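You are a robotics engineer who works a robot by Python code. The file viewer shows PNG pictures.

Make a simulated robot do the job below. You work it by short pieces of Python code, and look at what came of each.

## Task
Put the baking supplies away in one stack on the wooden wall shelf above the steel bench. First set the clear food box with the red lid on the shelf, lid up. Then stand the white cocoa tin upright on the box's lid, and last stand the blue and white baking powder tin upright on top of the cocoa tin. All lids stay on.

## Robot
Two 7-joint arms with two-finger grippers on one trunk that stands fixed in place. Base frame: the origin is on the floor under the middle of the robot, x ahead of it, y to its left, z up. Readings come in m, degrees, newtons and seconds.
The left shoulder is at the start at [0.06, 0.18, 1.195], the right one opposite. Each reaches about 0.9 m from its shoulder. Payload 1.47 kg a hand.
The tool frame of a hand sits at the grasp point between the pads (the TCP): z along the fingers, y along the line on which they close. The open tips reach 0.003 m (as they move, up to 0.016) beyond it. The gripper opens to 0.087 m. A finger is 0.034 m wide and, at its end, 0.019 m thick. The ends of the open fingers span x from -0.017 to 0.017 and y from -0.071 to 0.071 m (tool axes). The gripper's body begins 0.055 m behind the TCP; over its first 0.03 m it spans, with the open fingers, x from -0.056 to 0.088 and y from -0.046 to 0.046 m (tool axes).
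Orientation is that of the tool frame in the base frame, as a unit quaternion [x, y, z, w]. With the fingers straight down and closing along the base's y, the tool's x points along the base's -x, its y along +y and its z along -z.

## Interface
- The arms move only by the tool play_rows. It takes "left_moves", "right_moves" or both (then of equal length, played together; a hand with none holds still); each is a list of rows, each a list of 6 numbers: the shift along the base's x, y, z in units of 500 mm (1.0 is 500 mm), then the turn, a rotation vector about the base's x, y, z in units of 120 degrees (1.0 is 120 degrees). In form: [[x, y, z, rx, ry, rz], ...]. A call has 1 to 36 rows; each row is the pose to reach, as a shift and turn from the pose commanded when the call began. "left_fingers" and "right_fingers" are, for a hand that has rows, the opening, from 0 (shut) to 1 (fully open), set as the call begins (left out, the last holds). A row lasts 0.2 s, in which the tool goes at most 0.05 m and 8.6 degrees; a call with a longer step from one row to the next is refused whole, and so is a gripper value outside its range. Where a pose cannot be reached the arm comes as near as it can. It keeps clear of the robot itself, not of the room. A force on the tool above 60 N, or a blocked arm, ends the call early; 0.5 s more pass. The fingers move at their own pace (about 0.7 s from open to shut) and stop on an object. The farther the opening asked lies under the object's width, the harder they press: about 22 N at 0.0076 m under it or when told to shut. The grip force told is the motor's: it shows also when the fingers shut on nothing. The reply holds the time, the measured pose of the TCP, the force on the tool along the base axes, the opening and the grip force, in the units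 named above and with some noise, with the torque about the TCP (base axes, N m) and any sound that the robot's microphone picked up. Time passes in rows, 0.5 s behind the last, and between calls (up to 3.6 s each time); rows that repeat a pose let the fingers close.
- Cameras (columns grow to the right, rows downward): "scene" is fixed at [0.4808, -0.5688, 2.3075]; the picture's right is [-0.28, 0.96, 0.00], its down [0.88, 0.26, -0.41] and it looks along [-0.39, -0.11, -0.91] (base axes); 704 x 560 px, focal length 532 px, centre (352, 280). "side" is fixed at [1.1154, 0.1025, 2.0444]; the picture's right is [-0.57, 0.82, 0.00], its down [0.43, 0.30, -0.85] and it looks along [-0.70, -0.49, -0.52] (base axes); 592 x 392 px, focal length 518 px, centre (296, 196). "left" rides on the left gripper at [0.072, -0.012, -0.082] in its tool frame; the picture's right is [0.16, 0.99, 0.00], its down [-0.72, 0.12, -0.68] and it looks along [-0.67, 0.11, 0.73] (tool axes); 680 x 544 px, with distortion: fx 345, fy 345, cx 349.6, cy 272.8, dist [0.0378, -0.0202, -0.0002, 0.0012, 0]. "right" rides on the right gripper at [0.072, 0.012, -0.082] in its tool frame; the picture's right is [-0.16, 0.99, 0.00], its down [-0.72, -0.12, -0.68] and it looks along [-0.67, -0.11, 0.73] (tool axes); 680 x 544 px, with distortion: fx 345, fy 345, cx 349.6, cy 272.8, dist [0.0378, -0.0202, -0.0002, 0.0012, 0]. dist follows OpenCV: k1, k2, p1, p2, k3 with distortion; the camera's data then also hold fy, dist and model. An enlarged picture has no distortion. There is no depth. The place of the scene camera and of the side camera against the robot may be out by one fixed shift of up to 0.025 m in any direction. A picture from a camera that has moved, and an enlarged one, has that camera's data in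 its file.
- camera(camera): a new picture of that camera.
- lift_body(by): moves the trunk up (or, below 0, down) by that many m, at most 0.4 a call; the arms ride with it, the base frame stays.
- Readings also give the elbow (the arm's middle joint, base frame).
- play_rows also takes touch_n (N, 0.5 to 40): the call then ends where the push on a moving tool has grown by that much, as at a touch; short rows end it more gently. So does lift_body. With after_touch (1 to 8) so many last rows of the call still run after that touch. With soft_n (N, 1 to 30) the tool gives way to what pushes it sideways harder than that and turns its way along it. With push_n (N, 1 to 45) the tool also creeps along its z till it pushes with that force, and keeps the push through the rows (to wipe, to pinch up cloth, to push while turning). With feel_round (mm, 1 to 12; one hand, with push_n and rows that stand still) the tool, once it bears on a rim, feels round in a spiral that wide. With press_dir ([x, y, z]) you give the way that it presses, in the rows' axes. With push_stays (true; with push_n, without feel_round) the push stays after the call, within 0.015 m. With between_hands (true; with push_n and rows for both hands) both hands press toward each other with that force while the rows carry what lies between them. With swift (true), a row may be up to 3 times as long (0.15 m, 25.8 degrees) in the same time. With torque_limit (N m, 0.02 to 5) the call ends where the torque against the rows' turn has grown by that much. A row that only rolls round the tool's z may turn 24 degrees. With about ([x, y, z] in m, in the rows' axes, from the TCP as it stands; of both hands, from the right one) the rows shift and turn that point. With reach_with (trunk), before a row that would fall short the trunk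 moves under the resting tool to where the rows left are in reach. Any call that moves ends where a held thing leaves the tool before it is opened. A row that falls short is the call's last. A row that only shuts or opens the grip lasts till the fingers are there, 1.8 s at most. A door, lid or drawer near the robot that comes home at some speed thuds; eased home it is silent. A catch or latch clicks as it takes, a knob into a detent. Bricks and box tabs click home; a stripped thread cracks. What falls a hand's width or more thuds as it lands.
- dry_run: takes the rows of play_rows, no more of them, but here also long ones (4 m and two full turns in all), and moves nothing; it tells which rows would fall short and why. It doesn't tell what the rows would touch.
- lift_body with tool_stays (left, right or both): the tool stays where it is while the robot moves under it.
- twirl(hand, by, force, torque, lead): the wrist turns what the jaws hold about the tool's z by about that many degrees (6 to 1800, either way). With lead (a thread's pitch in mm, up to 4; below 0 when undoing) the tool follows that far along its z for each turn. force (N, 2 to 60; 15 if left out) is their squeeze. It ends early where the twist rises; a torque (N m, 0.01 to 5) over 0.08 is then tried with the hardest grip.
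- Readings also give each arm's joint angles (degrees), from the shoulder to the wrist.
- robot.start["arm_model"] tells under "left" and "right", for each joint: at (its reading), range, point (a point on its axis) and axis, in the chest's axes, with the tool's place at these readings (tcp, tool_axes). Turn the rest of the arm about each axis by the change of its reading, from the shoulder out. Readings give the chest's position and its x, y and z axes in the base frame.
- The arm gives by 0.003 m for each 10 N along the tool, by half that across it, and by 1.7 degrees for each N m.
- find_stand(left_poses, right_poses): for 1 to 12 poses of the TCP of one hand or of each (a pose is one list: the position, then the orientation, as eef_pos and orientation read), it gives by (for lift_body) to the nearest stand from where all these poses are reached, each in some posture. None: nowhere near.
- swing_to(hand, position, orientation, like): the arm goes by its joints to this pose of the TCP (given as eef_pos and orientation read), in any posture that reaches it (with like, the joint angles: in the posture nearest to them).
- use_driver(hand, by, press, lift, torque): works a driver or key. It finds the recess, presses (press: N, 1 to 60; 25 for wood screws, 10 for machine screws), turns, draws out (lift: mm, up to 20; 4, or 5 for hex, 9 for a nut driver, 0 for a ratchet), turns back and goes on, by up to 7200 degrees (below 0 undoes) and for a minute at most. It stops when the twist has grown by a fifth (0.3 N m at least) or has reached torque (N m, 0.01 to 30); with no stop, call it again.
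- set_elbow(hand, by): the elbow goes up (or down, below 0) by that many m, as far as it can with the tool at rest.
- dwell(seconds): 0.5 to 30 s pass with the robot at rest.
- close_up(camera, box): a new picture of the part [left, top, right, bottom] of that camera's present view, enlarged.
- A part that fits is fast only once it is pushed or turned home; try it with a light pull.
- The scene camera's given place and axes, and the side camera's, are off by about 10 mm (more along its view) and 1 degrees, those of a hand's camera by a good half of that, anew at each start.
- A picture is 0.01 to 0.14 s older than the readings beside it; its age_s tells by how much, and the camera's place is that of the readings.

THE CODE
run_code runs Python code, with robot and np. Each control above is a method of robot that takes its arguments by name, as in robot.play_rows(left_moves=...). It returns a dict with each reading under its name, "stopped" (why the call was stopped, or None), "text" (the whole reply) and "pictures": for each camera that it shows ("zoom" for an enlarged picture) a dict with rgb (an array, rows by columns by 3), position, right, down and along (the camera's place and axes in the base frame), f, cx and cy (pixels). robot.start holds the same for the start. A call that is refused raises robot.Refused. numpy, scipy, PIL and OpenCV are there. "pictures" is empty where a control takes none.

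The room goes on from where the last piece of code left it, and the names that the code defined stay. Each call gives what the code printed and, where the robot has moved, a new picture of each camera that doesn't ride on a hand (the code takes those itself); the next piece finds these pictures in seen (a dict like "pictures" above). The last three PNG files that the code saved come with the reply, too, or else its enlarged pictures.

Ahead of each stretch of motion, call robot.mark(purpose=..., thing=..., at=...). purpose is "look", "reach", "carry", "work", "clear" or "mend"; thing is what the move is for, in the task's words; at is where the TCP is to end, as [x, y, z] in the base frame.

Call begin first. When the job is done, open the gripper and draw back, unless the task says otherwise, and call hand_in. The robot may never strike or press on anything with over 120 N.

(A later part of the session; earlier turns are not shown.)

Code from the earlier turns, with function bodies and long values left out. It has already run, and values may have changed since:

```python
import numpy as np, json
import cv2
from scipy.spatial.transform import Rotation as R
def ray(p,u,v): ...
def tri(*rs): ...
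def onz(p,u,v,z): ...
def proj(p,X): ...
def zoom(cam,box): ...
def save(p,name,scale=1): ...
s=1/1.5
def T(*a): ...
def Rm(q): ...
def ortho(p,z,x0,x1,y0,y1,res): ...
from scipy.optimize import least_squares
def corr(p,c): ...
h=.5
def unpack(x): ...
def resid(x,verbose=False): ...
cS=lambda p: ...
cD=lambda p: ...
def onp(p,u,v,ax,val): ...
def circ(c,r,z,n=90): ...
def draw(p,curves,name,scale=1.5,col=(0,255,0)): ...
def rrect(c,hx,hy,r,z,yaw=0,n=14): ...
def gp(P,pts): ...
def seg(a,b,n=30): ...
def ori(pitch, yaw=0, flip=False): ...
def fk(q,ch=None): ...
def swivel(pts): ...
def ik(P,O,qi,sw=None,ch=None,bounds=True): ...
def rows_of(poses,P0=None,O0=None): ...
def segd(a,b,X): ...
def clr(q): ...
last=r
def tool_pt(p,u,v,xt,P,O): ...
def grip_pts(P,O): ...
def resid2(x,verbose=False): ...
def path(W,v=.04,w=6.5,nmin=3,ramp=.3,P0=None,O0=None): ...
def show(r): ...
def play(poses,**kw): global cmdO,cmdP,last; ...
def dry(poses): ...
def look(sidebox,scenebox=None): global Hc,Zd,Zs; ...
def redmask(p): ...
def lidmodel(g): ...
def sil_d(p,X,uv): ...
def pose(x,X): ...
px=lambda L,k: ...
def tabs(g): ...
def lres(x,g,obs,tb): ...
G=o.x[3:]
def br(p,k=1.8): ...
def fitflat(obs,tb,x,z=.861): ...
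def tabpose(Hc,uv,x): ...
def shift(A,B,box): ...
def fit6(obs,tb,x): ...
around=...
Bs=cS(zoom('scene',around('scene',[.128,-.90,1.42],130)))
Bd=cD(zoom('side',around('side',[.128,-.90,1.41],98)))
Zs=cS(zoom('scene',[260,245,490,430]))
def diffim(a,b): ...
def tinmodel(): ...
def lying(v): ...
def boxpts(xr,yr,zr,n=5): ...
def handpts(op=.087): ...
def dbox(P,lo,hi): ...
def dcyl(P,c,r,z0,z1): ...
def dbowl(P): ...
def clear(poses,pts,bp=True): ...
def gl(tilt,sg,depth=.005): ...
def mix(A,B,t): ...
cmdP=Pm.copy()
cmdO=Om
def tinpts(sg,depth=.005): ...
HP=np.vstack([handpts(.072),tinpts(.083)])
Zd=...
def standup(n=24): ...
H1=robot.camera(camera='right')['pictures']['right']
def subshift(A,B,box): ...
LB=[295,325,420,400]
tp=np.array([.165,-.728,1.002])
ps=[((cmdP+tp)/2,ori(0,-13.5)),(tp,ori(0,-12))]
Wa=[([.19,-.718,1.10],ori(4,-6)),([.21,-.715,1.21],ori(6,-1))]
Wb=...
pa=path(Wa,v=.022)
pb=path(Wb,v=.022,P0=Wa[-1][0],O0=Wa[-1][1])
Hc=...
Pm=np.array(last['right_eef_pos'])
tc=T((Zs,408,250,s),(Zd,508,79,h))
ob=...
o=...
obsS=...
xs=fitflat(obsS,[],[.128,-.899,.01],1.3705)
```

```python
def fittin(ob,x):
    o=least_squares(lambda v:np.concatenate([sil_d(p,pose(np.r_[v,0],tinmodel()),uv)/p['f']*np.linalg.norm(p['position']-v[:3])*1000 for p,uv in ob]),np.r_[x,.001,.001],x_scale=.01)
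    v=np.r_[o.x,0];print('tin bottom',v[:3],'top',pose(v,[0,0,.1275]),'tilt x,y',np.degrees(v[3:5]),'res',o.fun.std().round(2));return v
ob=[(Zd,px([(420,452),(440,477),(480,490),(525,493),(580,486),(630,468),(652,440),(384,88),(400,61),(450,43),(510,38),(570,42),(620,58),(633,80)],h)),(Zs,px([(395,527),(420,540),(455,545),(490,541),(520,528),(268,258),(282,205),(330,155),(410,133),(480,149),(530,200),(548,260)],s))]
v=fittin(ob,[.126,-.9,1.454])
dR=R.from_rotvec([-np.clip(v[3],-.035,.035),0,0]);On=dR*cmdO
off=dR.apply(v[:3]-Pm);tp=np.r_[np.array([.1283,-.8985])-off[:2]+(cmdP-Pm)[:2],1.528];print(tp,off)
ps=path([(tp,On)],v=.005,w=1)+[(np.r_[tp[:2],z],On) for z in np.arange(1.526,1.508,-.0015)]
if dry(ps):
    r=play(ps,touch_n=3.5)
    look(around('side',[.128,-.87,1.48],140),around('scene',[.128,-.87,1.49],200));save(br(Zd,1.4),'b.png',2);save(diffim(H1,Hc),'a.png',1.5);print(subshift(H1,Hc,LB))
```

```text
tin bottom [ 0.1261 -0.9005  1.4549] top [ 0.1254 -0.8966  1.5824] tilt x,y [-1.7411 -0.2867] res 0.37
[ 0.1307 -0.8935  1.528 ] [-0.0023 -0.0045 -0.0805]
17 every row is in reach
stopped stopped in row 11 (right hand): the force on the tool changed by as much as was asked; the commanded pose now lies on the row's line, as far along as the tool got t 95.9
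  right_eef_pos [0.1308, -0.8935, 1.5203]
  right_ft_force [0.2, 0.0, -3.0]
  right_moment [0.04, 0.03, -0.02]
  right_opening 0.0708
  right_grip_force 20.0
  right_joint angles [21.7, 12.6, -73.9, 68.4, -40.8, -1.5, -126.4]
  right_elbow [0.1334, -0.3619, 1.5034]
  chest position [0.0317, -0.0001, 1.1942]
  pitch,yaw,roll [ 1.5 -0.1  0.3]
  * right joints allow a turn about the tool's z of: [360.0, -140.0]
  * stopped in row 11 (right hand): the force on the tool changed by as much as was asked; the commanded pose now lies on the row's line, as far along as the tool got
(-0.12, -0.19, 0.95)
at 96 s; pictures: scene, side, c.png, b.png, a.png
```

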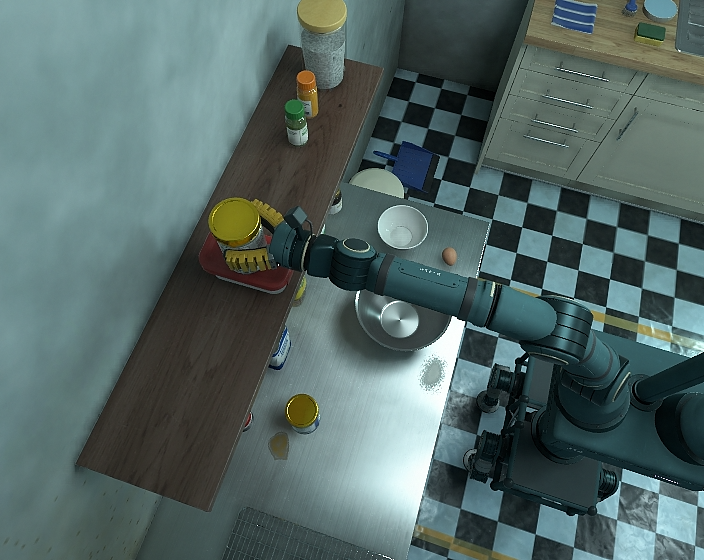

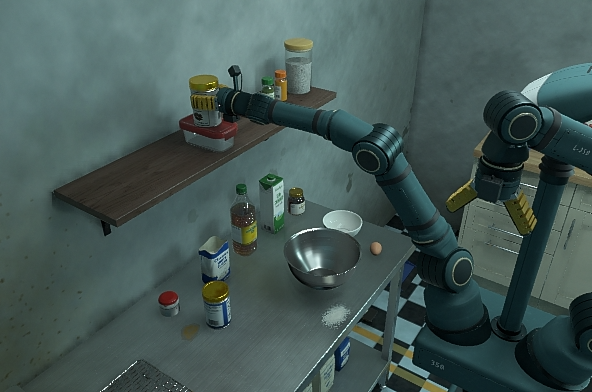

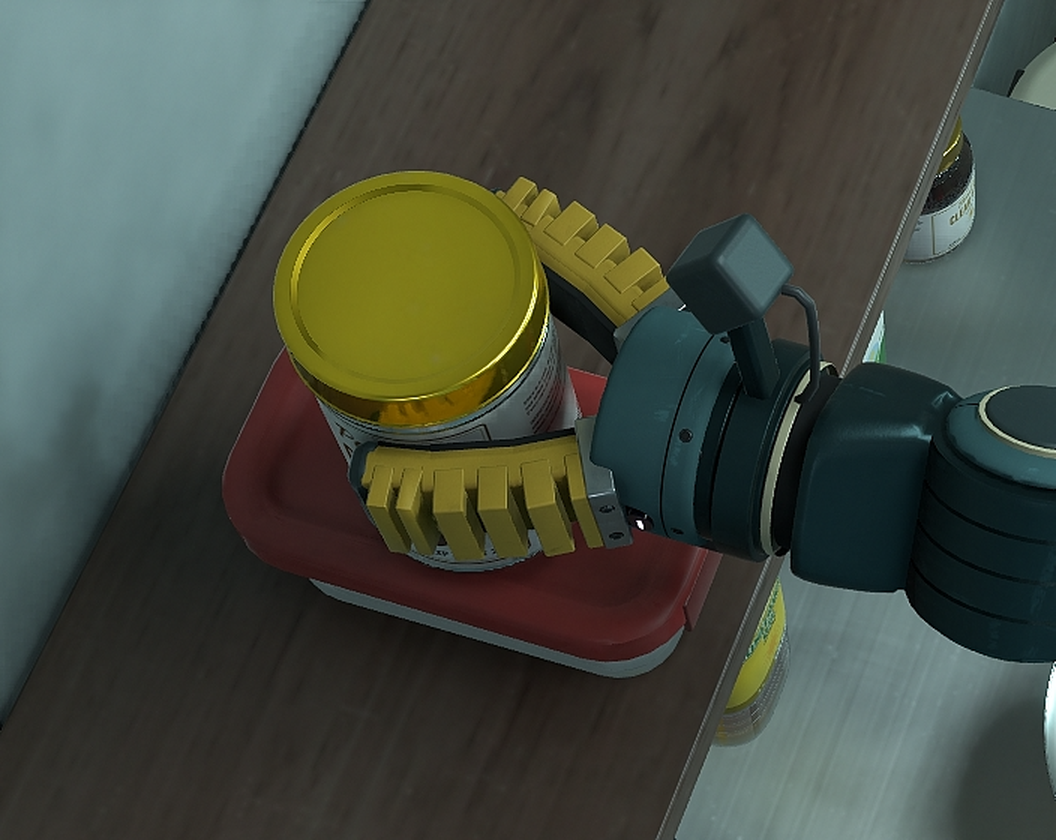

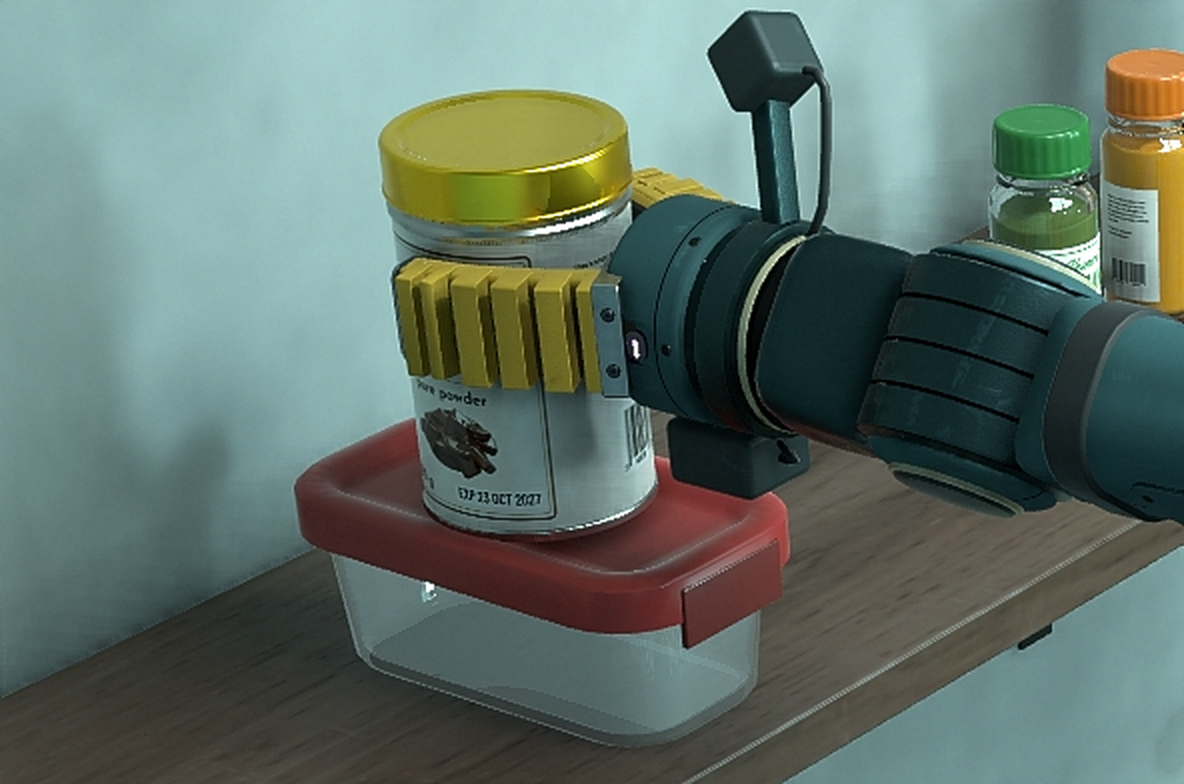

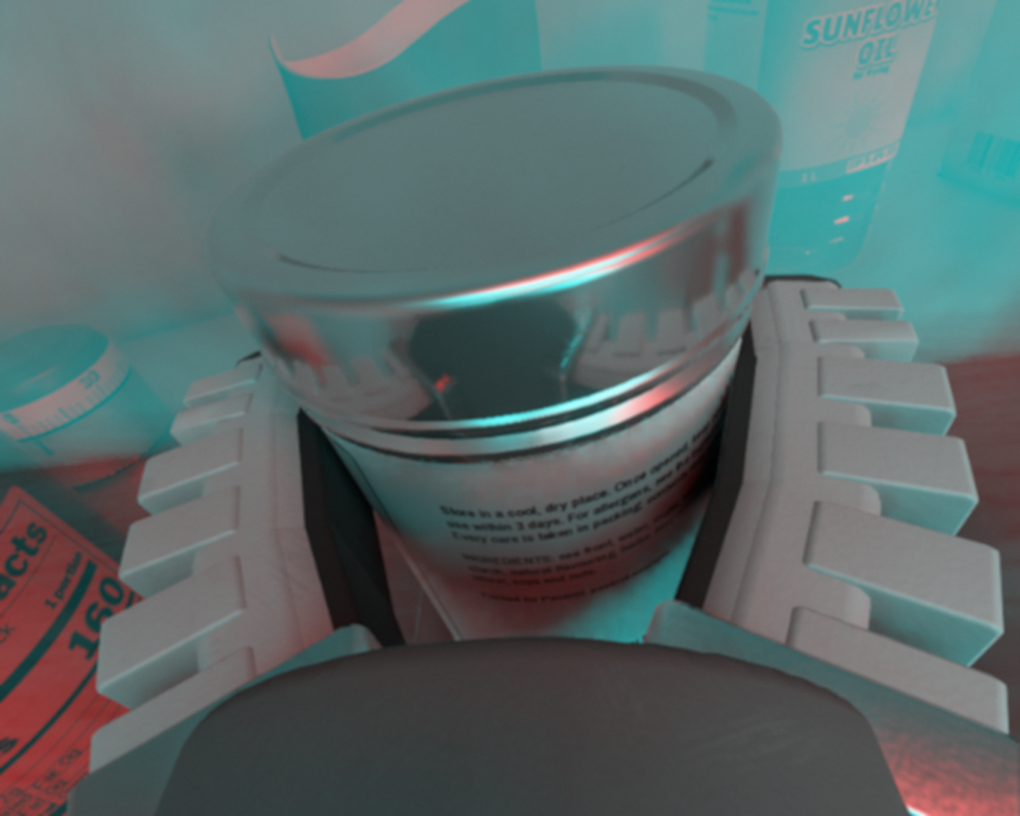

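```python
cmdO=On
r=play([(cmdP+[0,0,-.0012],cmdO)]*3);print(r.get('right_mean force'))
Zd=cD(zoom('side',around('side',[.128,-.90,1.44],98)));save(br(Zd,1.6),'a.png',2)
Zs=cS(zoom('scene',around('scene',[.128,-.90,1.46],130)));save(br(Zs,1.6),'b.png',1.5)
Hc=robot.camera(camera='right')['pictures']['right'];print(subshift(H1,Hc,LB))
```

```text
stopped None t 96.6
  right_eef_pos [0.131, -0.8933, 1.5201]
  right_ft_force [0.6, 0.8, 2.3]
  right_moment [-0.03, 0.16, -0.03]
  right_opening 0.0708
  right_grip_force 20.5
  right_joint angles [21.5, 12.9, -74.5, 68.5, -40.6, -1.9, -126.3]
  right_elbow [0.1327, -0.3633, 1.5024]
  chest position [0.0317, 0.0003, 1.1943]
  pitch,yaw,roll [ 1.5 -0.1  0.5]
  * right joints allow a turn about the tool's z of: [360.0, -140.0]
[0.58, 0.57, 0.36]
(-0.12, -0.18, 0.95)
at 97 s; pictures: scene, side, a.png, b.png
```

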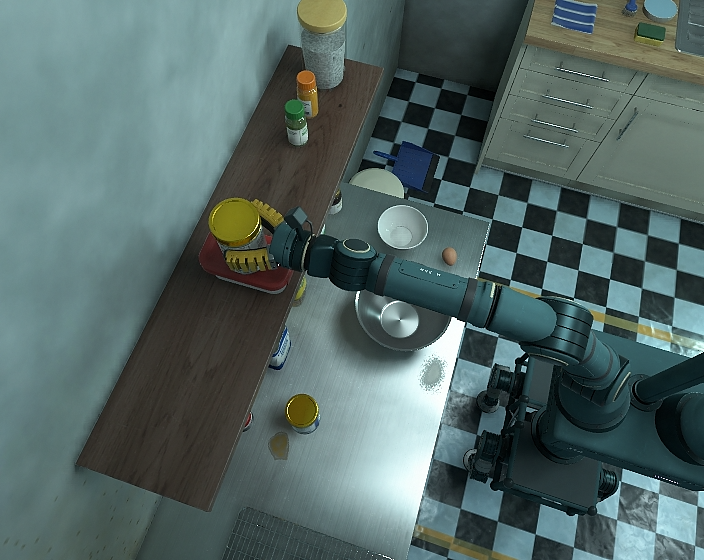

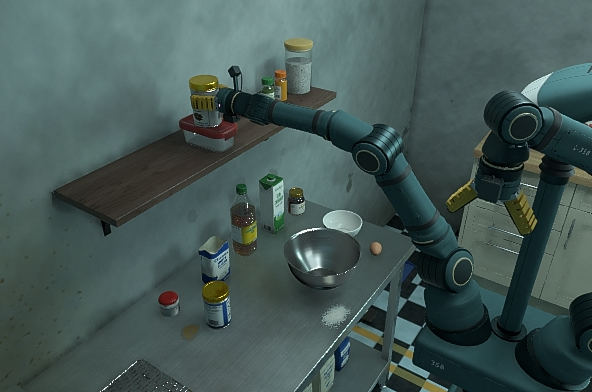

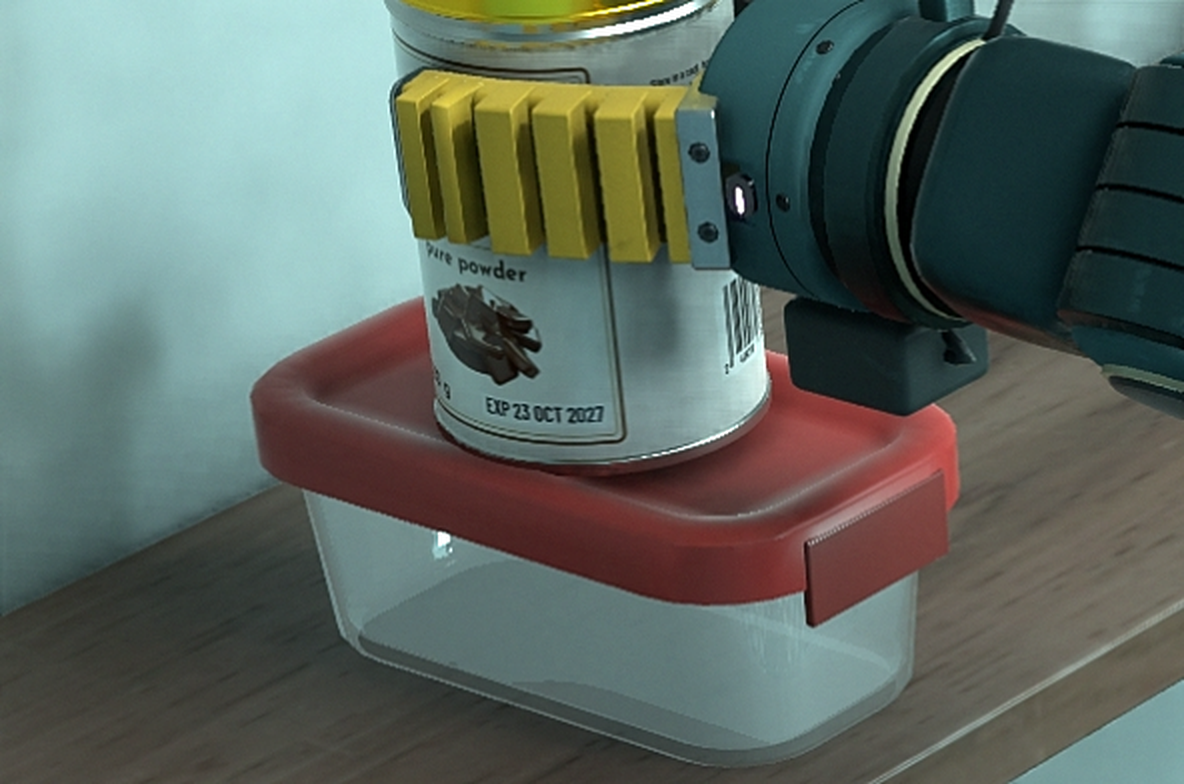

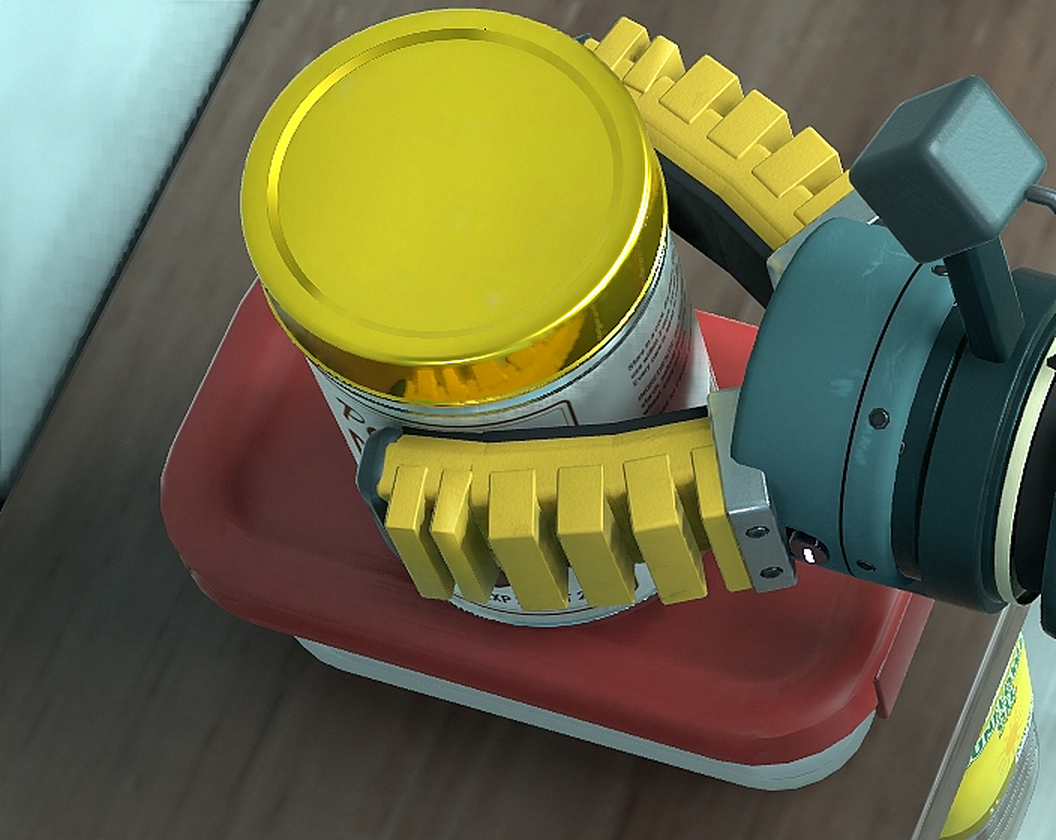

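```python
def edge_refine(p,uv,cen,rad=3):
    g=p['rgb'].astype('f4');out=[]
    for q in uv:
        n=q-cen;n/=np.linalg.norm(n);t=np.linspace(-rad,rad,8*rad+1);tn=np.array([-n[1],n[0]])
        prof=np.mean([cv2.remap(g,(q[0]+t*n[0]+k*tn[0]).astype('f4')[None],(q[1]+t*n[1]+k*tn[1]).astype('f4')[None],cv2.INTER_CUBIC)[0] for k in(-1,0,1)],0)
        d=np.linalg.norm(np.gradient(prof,axis=0),axis=1);out.append(q+n*t[np.argmax(d)])
    return np.array(out)
obB=[(Zs,px([(161,485),(200,375),(245,287),(225,613),(300,638),(500,697),(700,755),(765,764),(830,745),(705,311),(750,323)],s)),
     (Zd,px([(251,395),(300,352),(400,305),(265,470),(310,489),(480,545),(640,597),(710,604),(790,593),(950,415)],h))]
obB=[(p,edge_refine(p,uv,proj(p,[.128,-.899,1.43])[0],2)) for p,uv in obB]
o=least_squares(lambda v:lres(np.r_[v[:3],0,0,v[3]],G,obB,[]),[.128,-.899,1.37,.005],x_scale=.01);print('box',o.x,o.fun.std());xb=np.r_[o.x[:3],0,0,o.x[3]]
obT=[(Zd,px([(436,415),(455,442),(500,458),(560,464),(640,459),(720,440),(760,413),(771,390)],h)),(Zs,px([(465,610),(500,623),(545,627),(590,623),(630,611),(241,200),(260,120),(330,48),(460,8),(570,36),(635,105),(665,190)],s))]
v=fittin(obT,[.128,-.899,1.44]);print('offset',v[:3]-xb[:3])
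o=least_squares(lambda w:np.concatenate([sil_d(p,circ(w[:2],w[3],w[2]),uv[:8 if p is Zd else 5]) for p,uv in obT]),[.128,-.899,1.44,.0385],x_scale=.01);print('base only',o.x,o.x[:3]-xb[:3],o.fun.std())
cur=[pose(xb,rrect((0,0),.049-d,.0826-d,.026-d,z)) for d,z in((.009,.070),)]
draw(br(Zd,1.6),cur,'a.png',2,(0,255,255));draw(br(Bd,1.6),[pose(xs,rrect((0,0),.049-d,.0826-d,max(.026-d,.004),z)) for d,z in((.009,.070),(.018,.064))],'b.png',2,(0,255,255))
```

```text
box [ 0.1278 -0.8999  1.3694  0.0021] 0.5989910751399125
tin bottom [ 0.1287 -0.897   1.4398] top [ 0.1298 -0.897   1.5673] tilt x,y [0.0133 0.5047] res 0.51
offset [0.0009 0.0029 0.0704]
base only [ 0.1278 -0.8979  1.4398  0.0396] [-0.0001  0.002   0.0704] 0.7453289421125658
at 97 s; pictures: a.png, b.png
```

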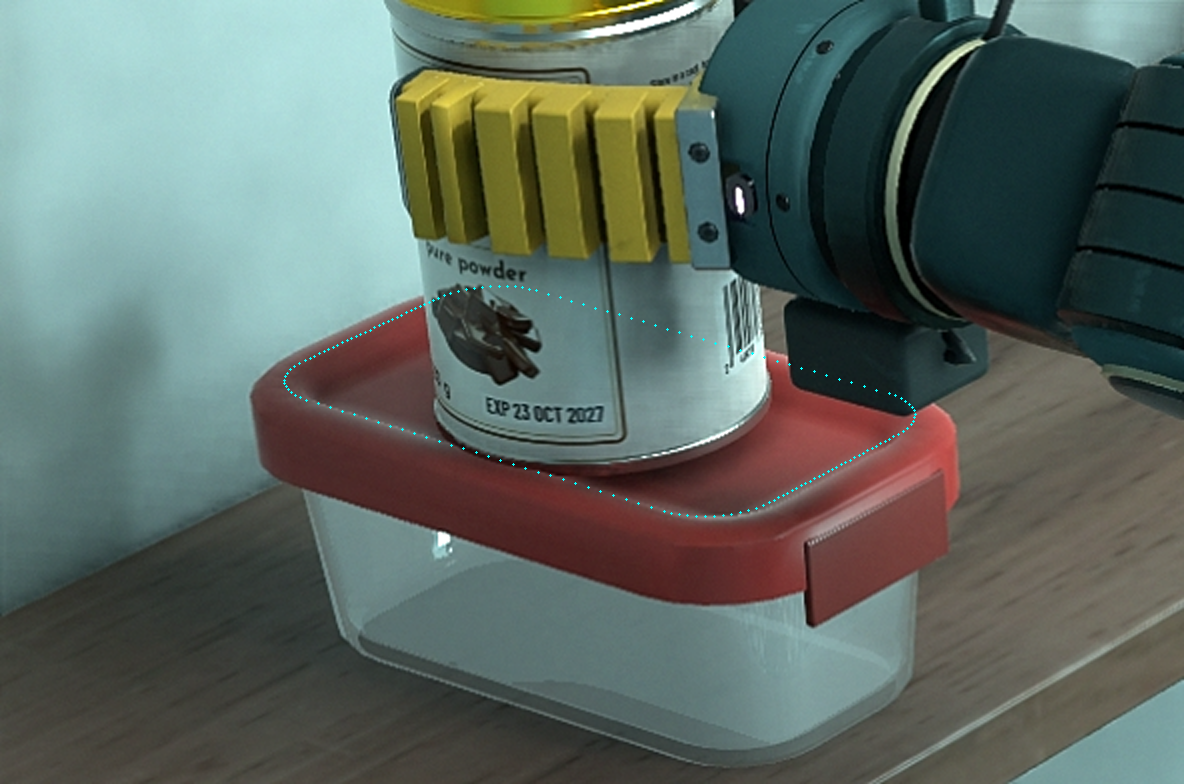

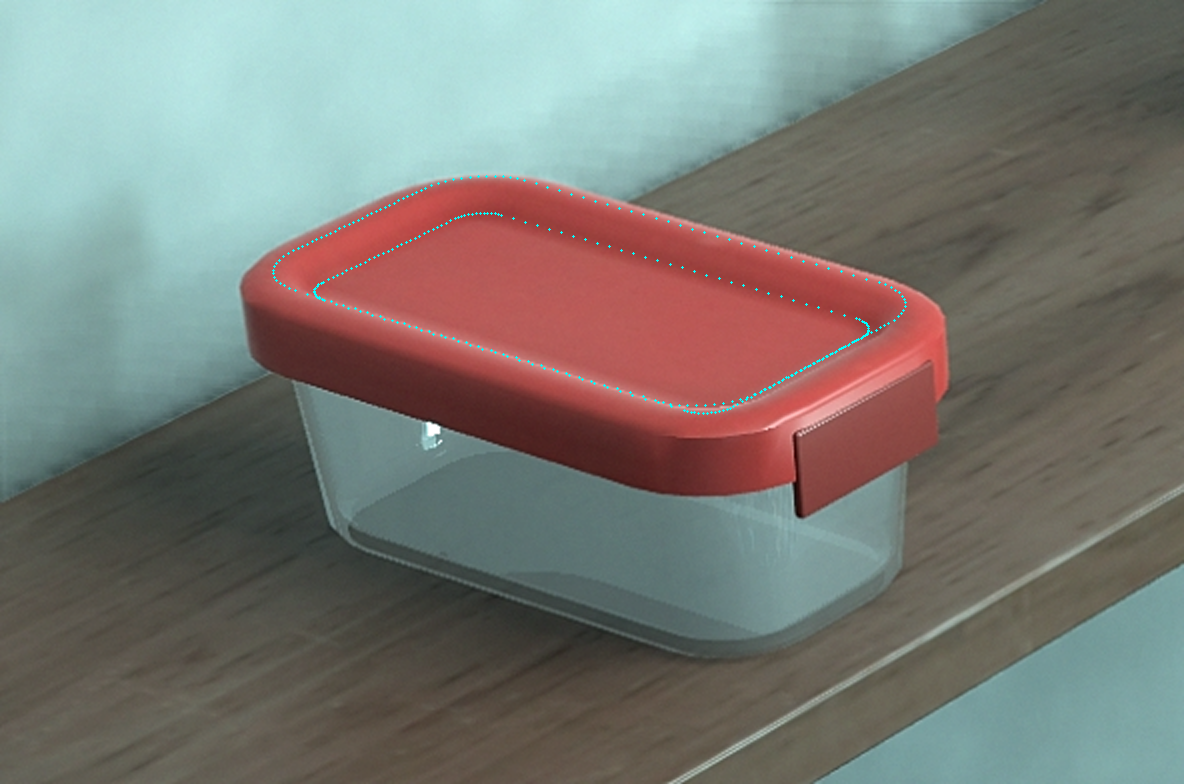

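```python
H2_=robot.camera(camera='right')['pictures']['right']
robot.mark(purpose='clear',thing='white cocoa tin',at=[.131,-.77,1.525])
r=play([(cmdP,cmdO)],right_fingers=.081/.087)
Zd0,Zs0=Zd,Zs
Zd=cD(zoom('side',around('side',[.128,-.90,1.44],98)));save(diffim(br(Zd0,1.6),br(Zd,1.6)),'a.png',2)
Zs=cS(zoom('scene',around('scene',[.128,-.90,1.46],130)));save(diffim(br(Zs0,1.4),br(Zs,1.4)),'b.png',1.5)
Hc=robot.camera(camera='right')['pictures']['right'];print(subshift(H2_,Hc,LB));save(diffim(H2_,Hc),'c.png',1.5)
```

```text
stopped None t 97.8
  right_eef_pos [0.1312, -0.8933, 1.5199]
  right_ft_force [-0.2, 1.5, -0.8]
  right_moment [-0.01, 0.03, -0.01]
  right_opening 0.0812
  right_grip_force 0.9
  right_joint angles [21.3, 12.9, -74.8, 68.6, -40.7, -1.9, -126.4]
  right_elbow [0.1312, -0.3612, 1.5002]
  chest position [0.0316, 0.0001, 1.1942]
  pitch,yaw,roll [ 1.3 -0.1  0.6]
  * right joints allow a turn about the tool's z of: [360.0, -140.0]
(-7.95, 3.21, 0.78)
at 98 s; pictures: scene, side, a.png, b.png, c.png
```

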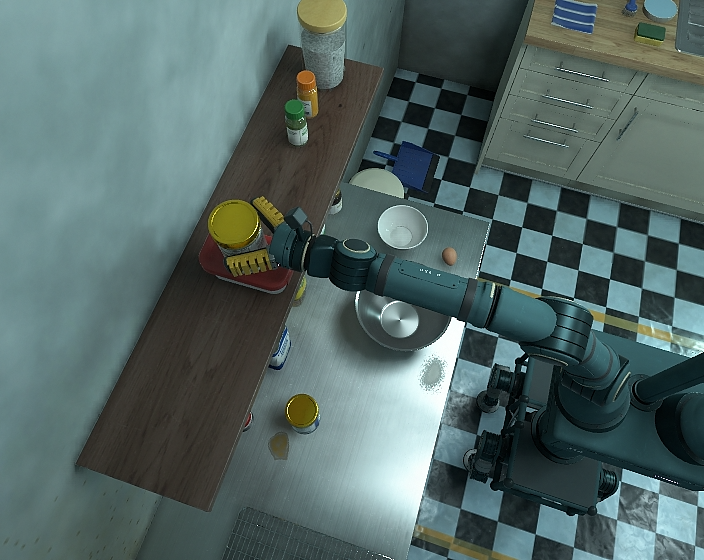

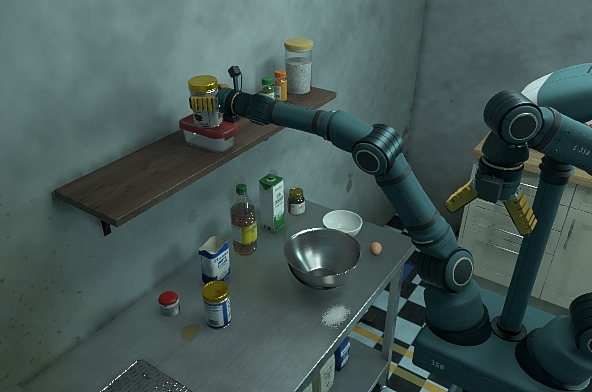

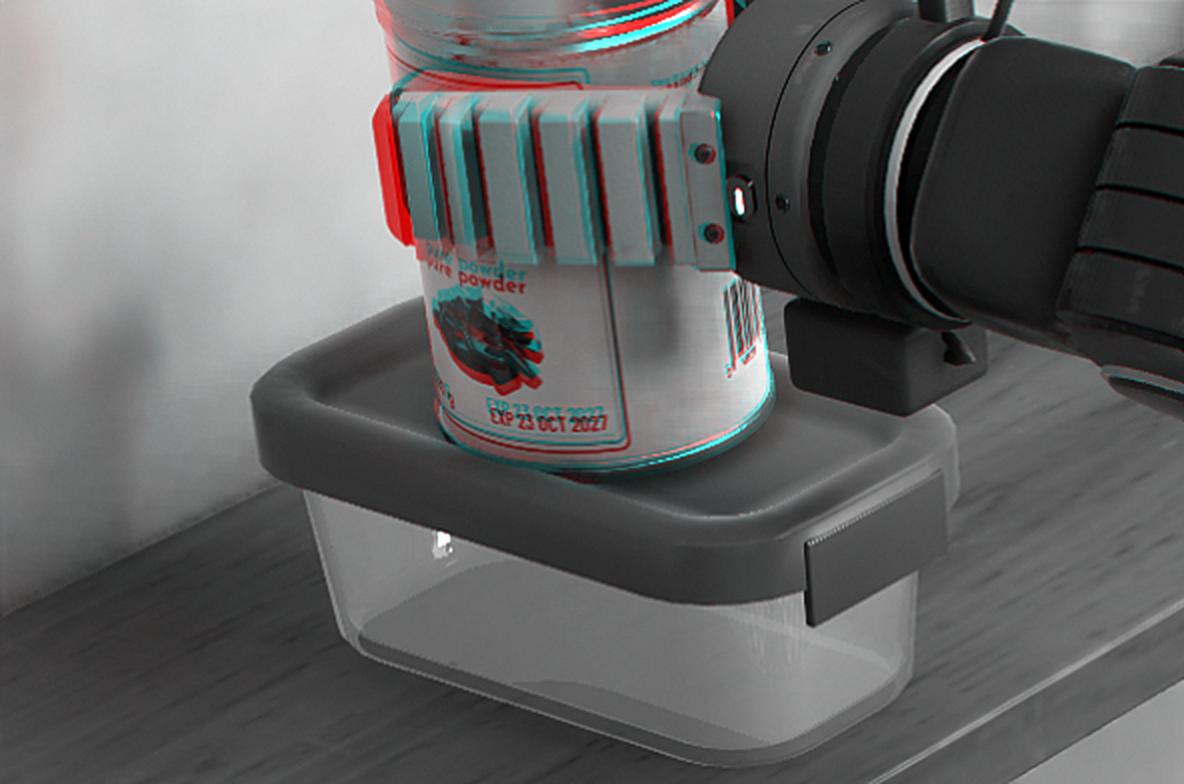

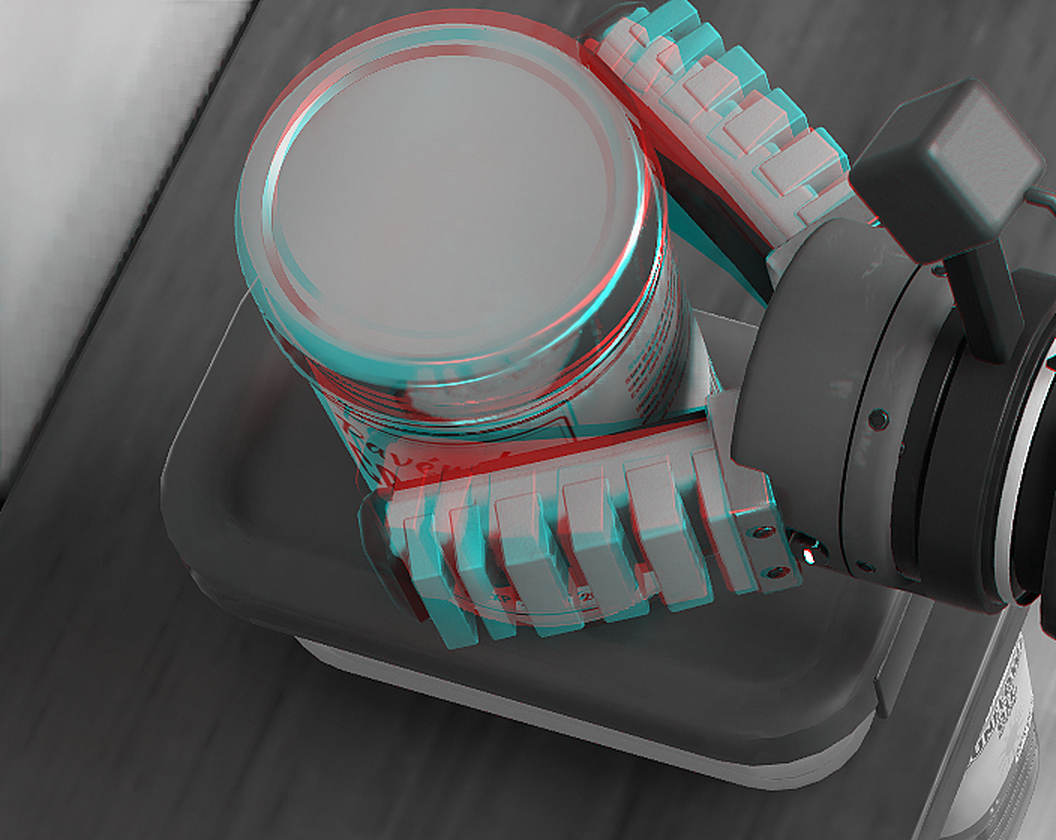

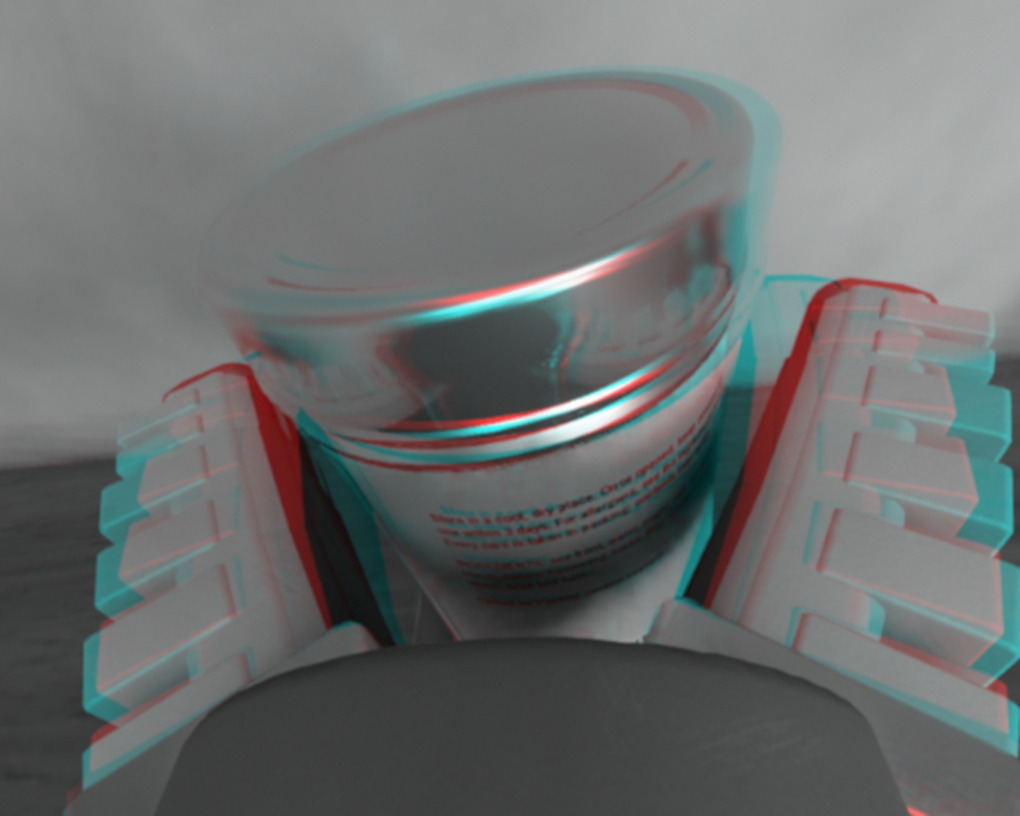

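```python
Zd=cD(zoom('side',around('side',[.128,-.90,1.485],120)));save(br(Zd,1.6),'a.png',2)
Zs=cS(zoom('scene',around('scene',[.128,-.90,1.47],125)));save(br(Zs,1.6),'b.png',1.5)
Hc2=robot.camera(camera='right')['pictures']['right'];print(subshift(Hc,Hc2,LB))
Fh=zoom('right',[130,180,600,470]);save((255*(Fh['rgb']/255.)**.55).astype('u1'),'c.png',2)
```

```text
(0.0, -0.01, 0.99)
at 98 s; pictures: a.png, b.png, c.png
```

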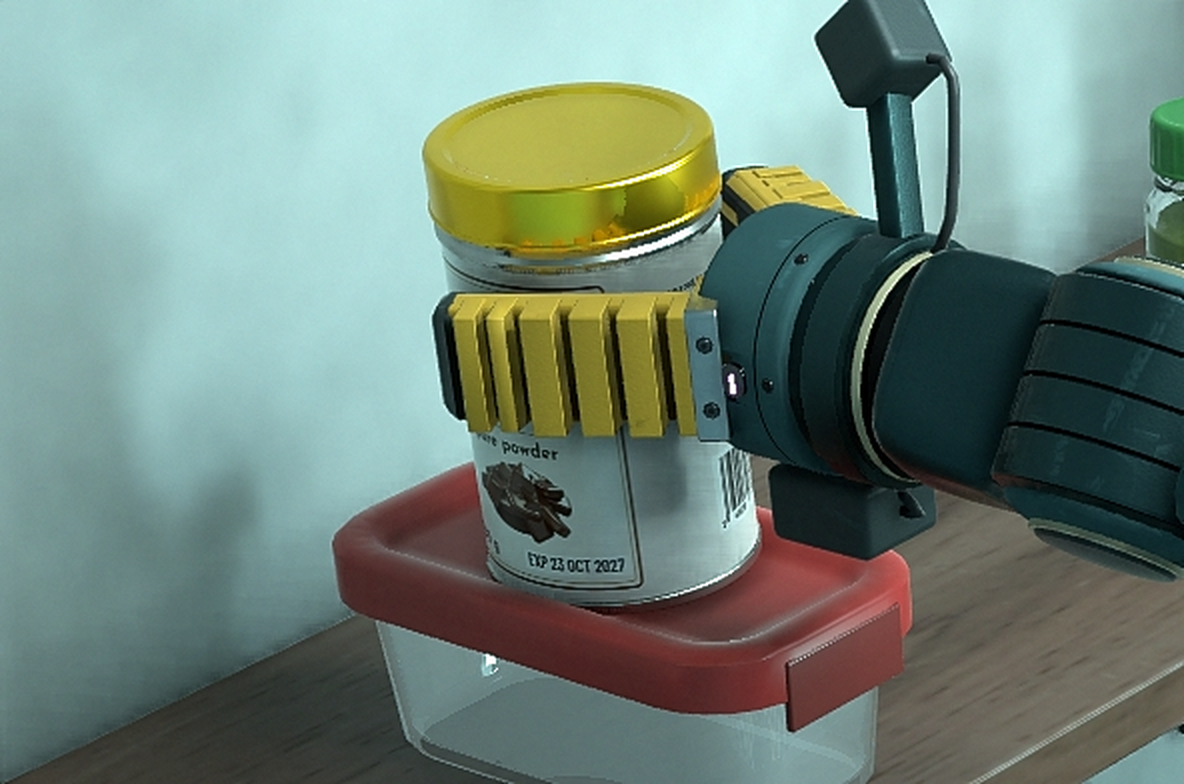

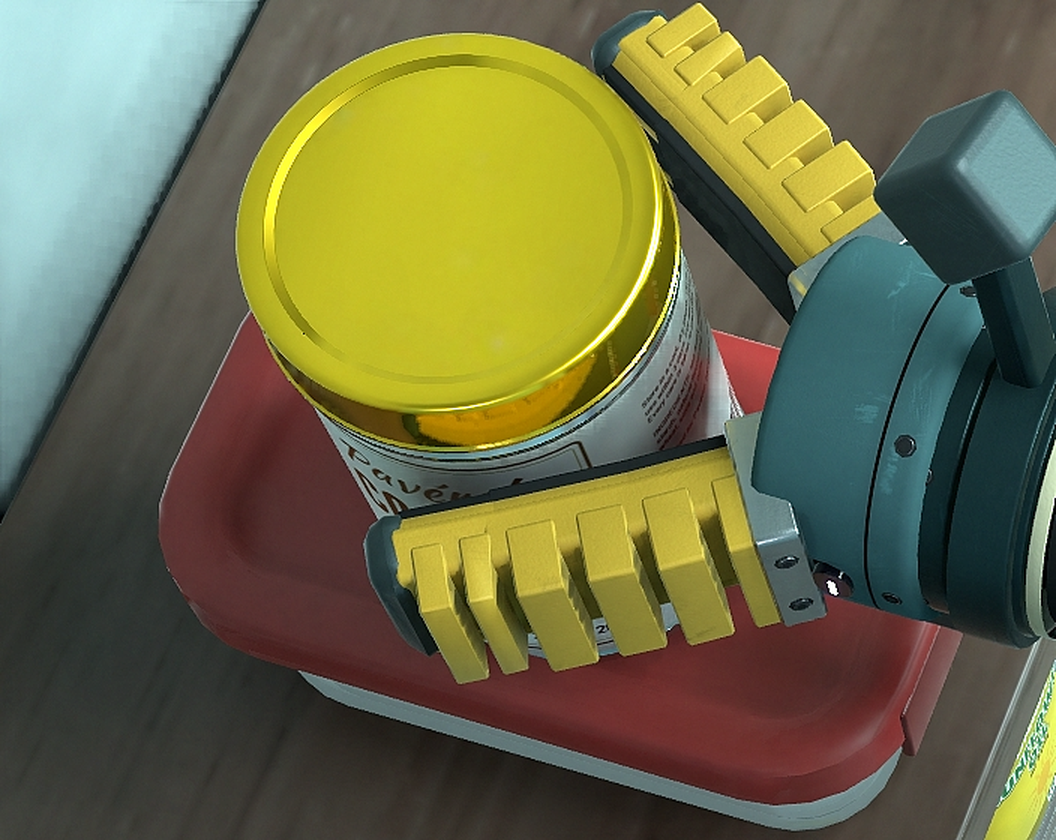

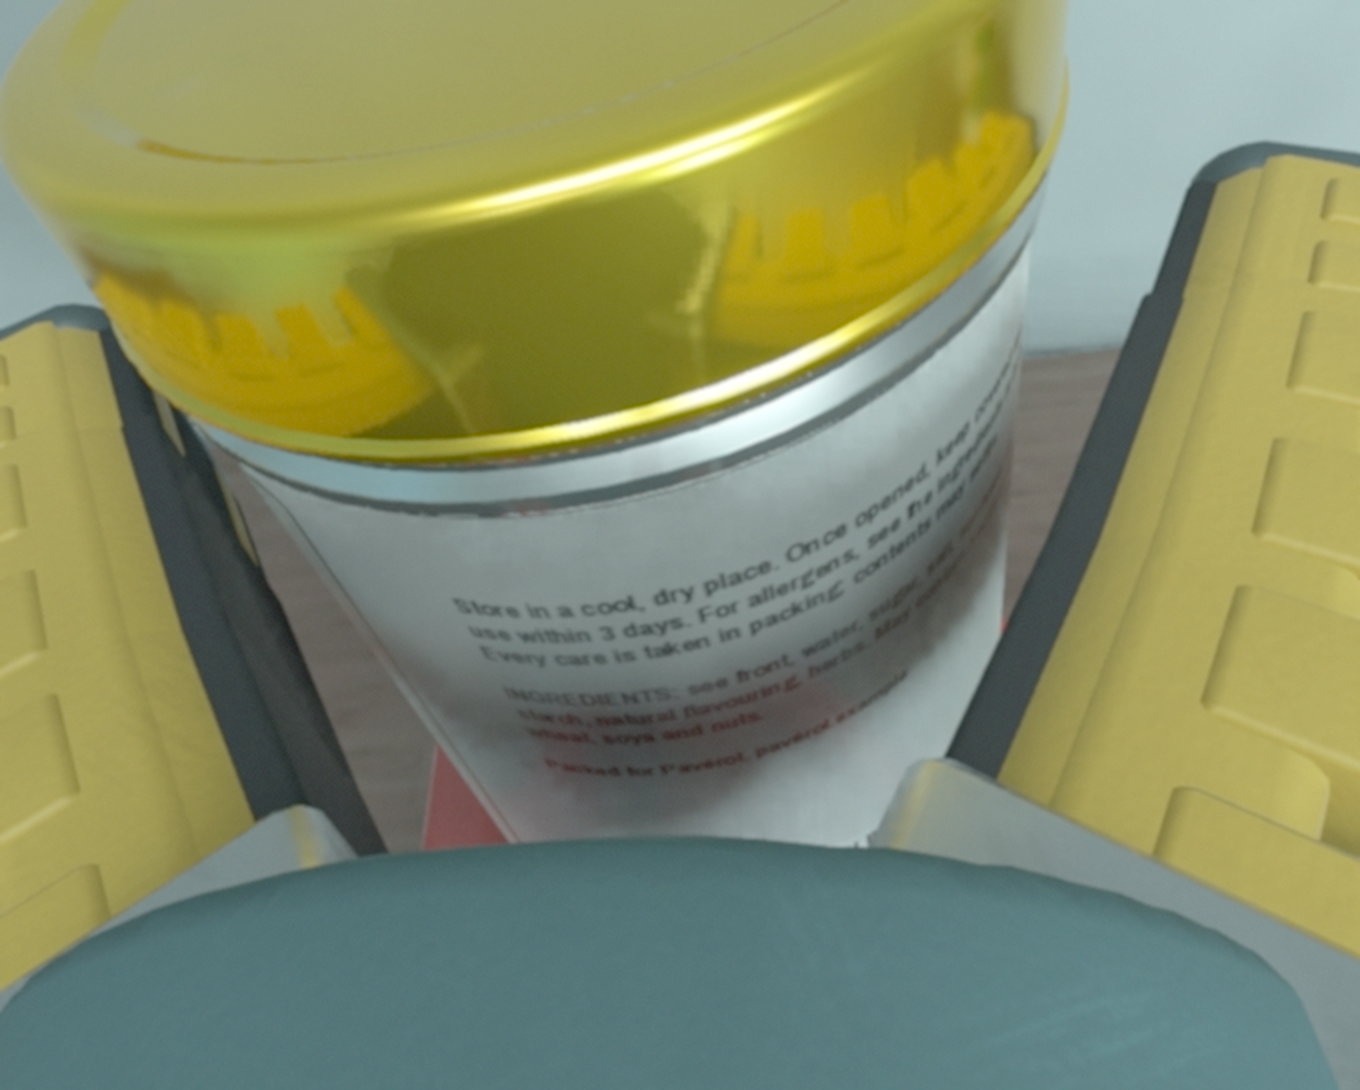

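```python
obT=[(Zd,px([(488,565),(590,606),(640,603),(700,591),(745,566),(761,540),(422,150),(440,118),(500,93),(590,81),(660,88),(700,104),(716,130)],h)),(Zs,px([(237,235),(257,150),(330,73),(465,32),(580,62),(645,130),(678,215),(541,656)],s))]
vc=fittin(obT,[.128,-.899,1.44]);print('offset',vc[:3]-xb[:3]);print('edges',pose(vc,np.array([[.0385,0,0],[-.0385,0,0]]))-xb[:3])
print(T((Zs,449,220,s),(Zd,569,137,h)))
```

```text
tin bottom [ 0.1264 -0.8981  1.4378] top [ 0.133  -0.8974  1.5651] tilt x,y [-0.3408  2.9605] res 0.59
offset [-0.0014  0.0017  0.0683]
edges [[ 0.037   0.0017  0.0663]
 [-0.0399  0.0017  0.0703]]
(array([ 0.1327, -0.8976,  1.5637]), [np.float64(0.0001162102079846709), np.float64(0.00011621020798464707)])
at 98 s; pictures: none, as the robot has not moved
```

```python
cmdP=np.array([.131,-.8934,1.5199]);cmdO=R.from_rotvec([0,np.radians(.3),0])*ori(1.5,-.1)
Ob=ori(0,0);gb=np.array([.2929,-.768,.944])
Wa=[([.133,-.80,1.524],ori(1)),([.15,-.755,1.505],ori(0)),([.205,-.715,1.40],ori(0)),([.27,-.69,1.15],Ob),([.2929,-.678,1.0],Ob),([.2929,-.703,.947],Ob)]
ps=path(Wa,v=.038);print(clear(ps,handpts()))
robot.mark(purpose='reach',thing='blue and white baking powder tin',at=gb.tolist())
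Zd0,Zs0=Zd,Zs
if dry(ps+[(gb,Ob)]):
    play(ps,right_fingers=1.0)
    Hc=robot.camera(camera='right')['pictures']['right']
    draw(br(Hc,1.2),[circ([.2929,-.7719],r,z) for r,z in((.04,.988),(.04,.970),(.0385,.862))],'a.png',1.5,(255,0,0))
    Zd=cD(zoom('side',around('side',[.128,-.90,1.485],120)));save(br(Zd,1.5),'b.png',2)
    Zs=cS(zoom('scene',around('scene',[.128,-.90,1.47],125)));save(br(Zs,1.5),'c.png',1.5)
```

```text
{'bench': 0.03, 'bowl': 0.14, 'bag': 0.173, 'oil': 0.261, 'shelf': 0.089, 'box': 0.025, 'bp': 0.047}
25 every row is in reach
stopped None t 103.1
  right_eef_pos [0.2931, -0.7024, 0.9452]
  right_ft_force [0.4, 0.7, -0.1]
  right_moment [0.0, -0.02, -0.01]
  right_opening 0.0874
  right_grip_force 0.0
  right_joint angles [6.7, 103.6, -82.1, 107.6, 58.8, -34.2, -129.1]
  right_elbow [0.4026, -0.2198, 1.0855]
  chest position [0.0317, 0.0, 1.1944]
  pitch,yaw,roll [ 0.2  0.1 -0.3]
  * right joints allow a turn about the tool's z of: [360.0, -60.0]
at 103 s; pictures: scene, side, a.png, b.png, c.png
```

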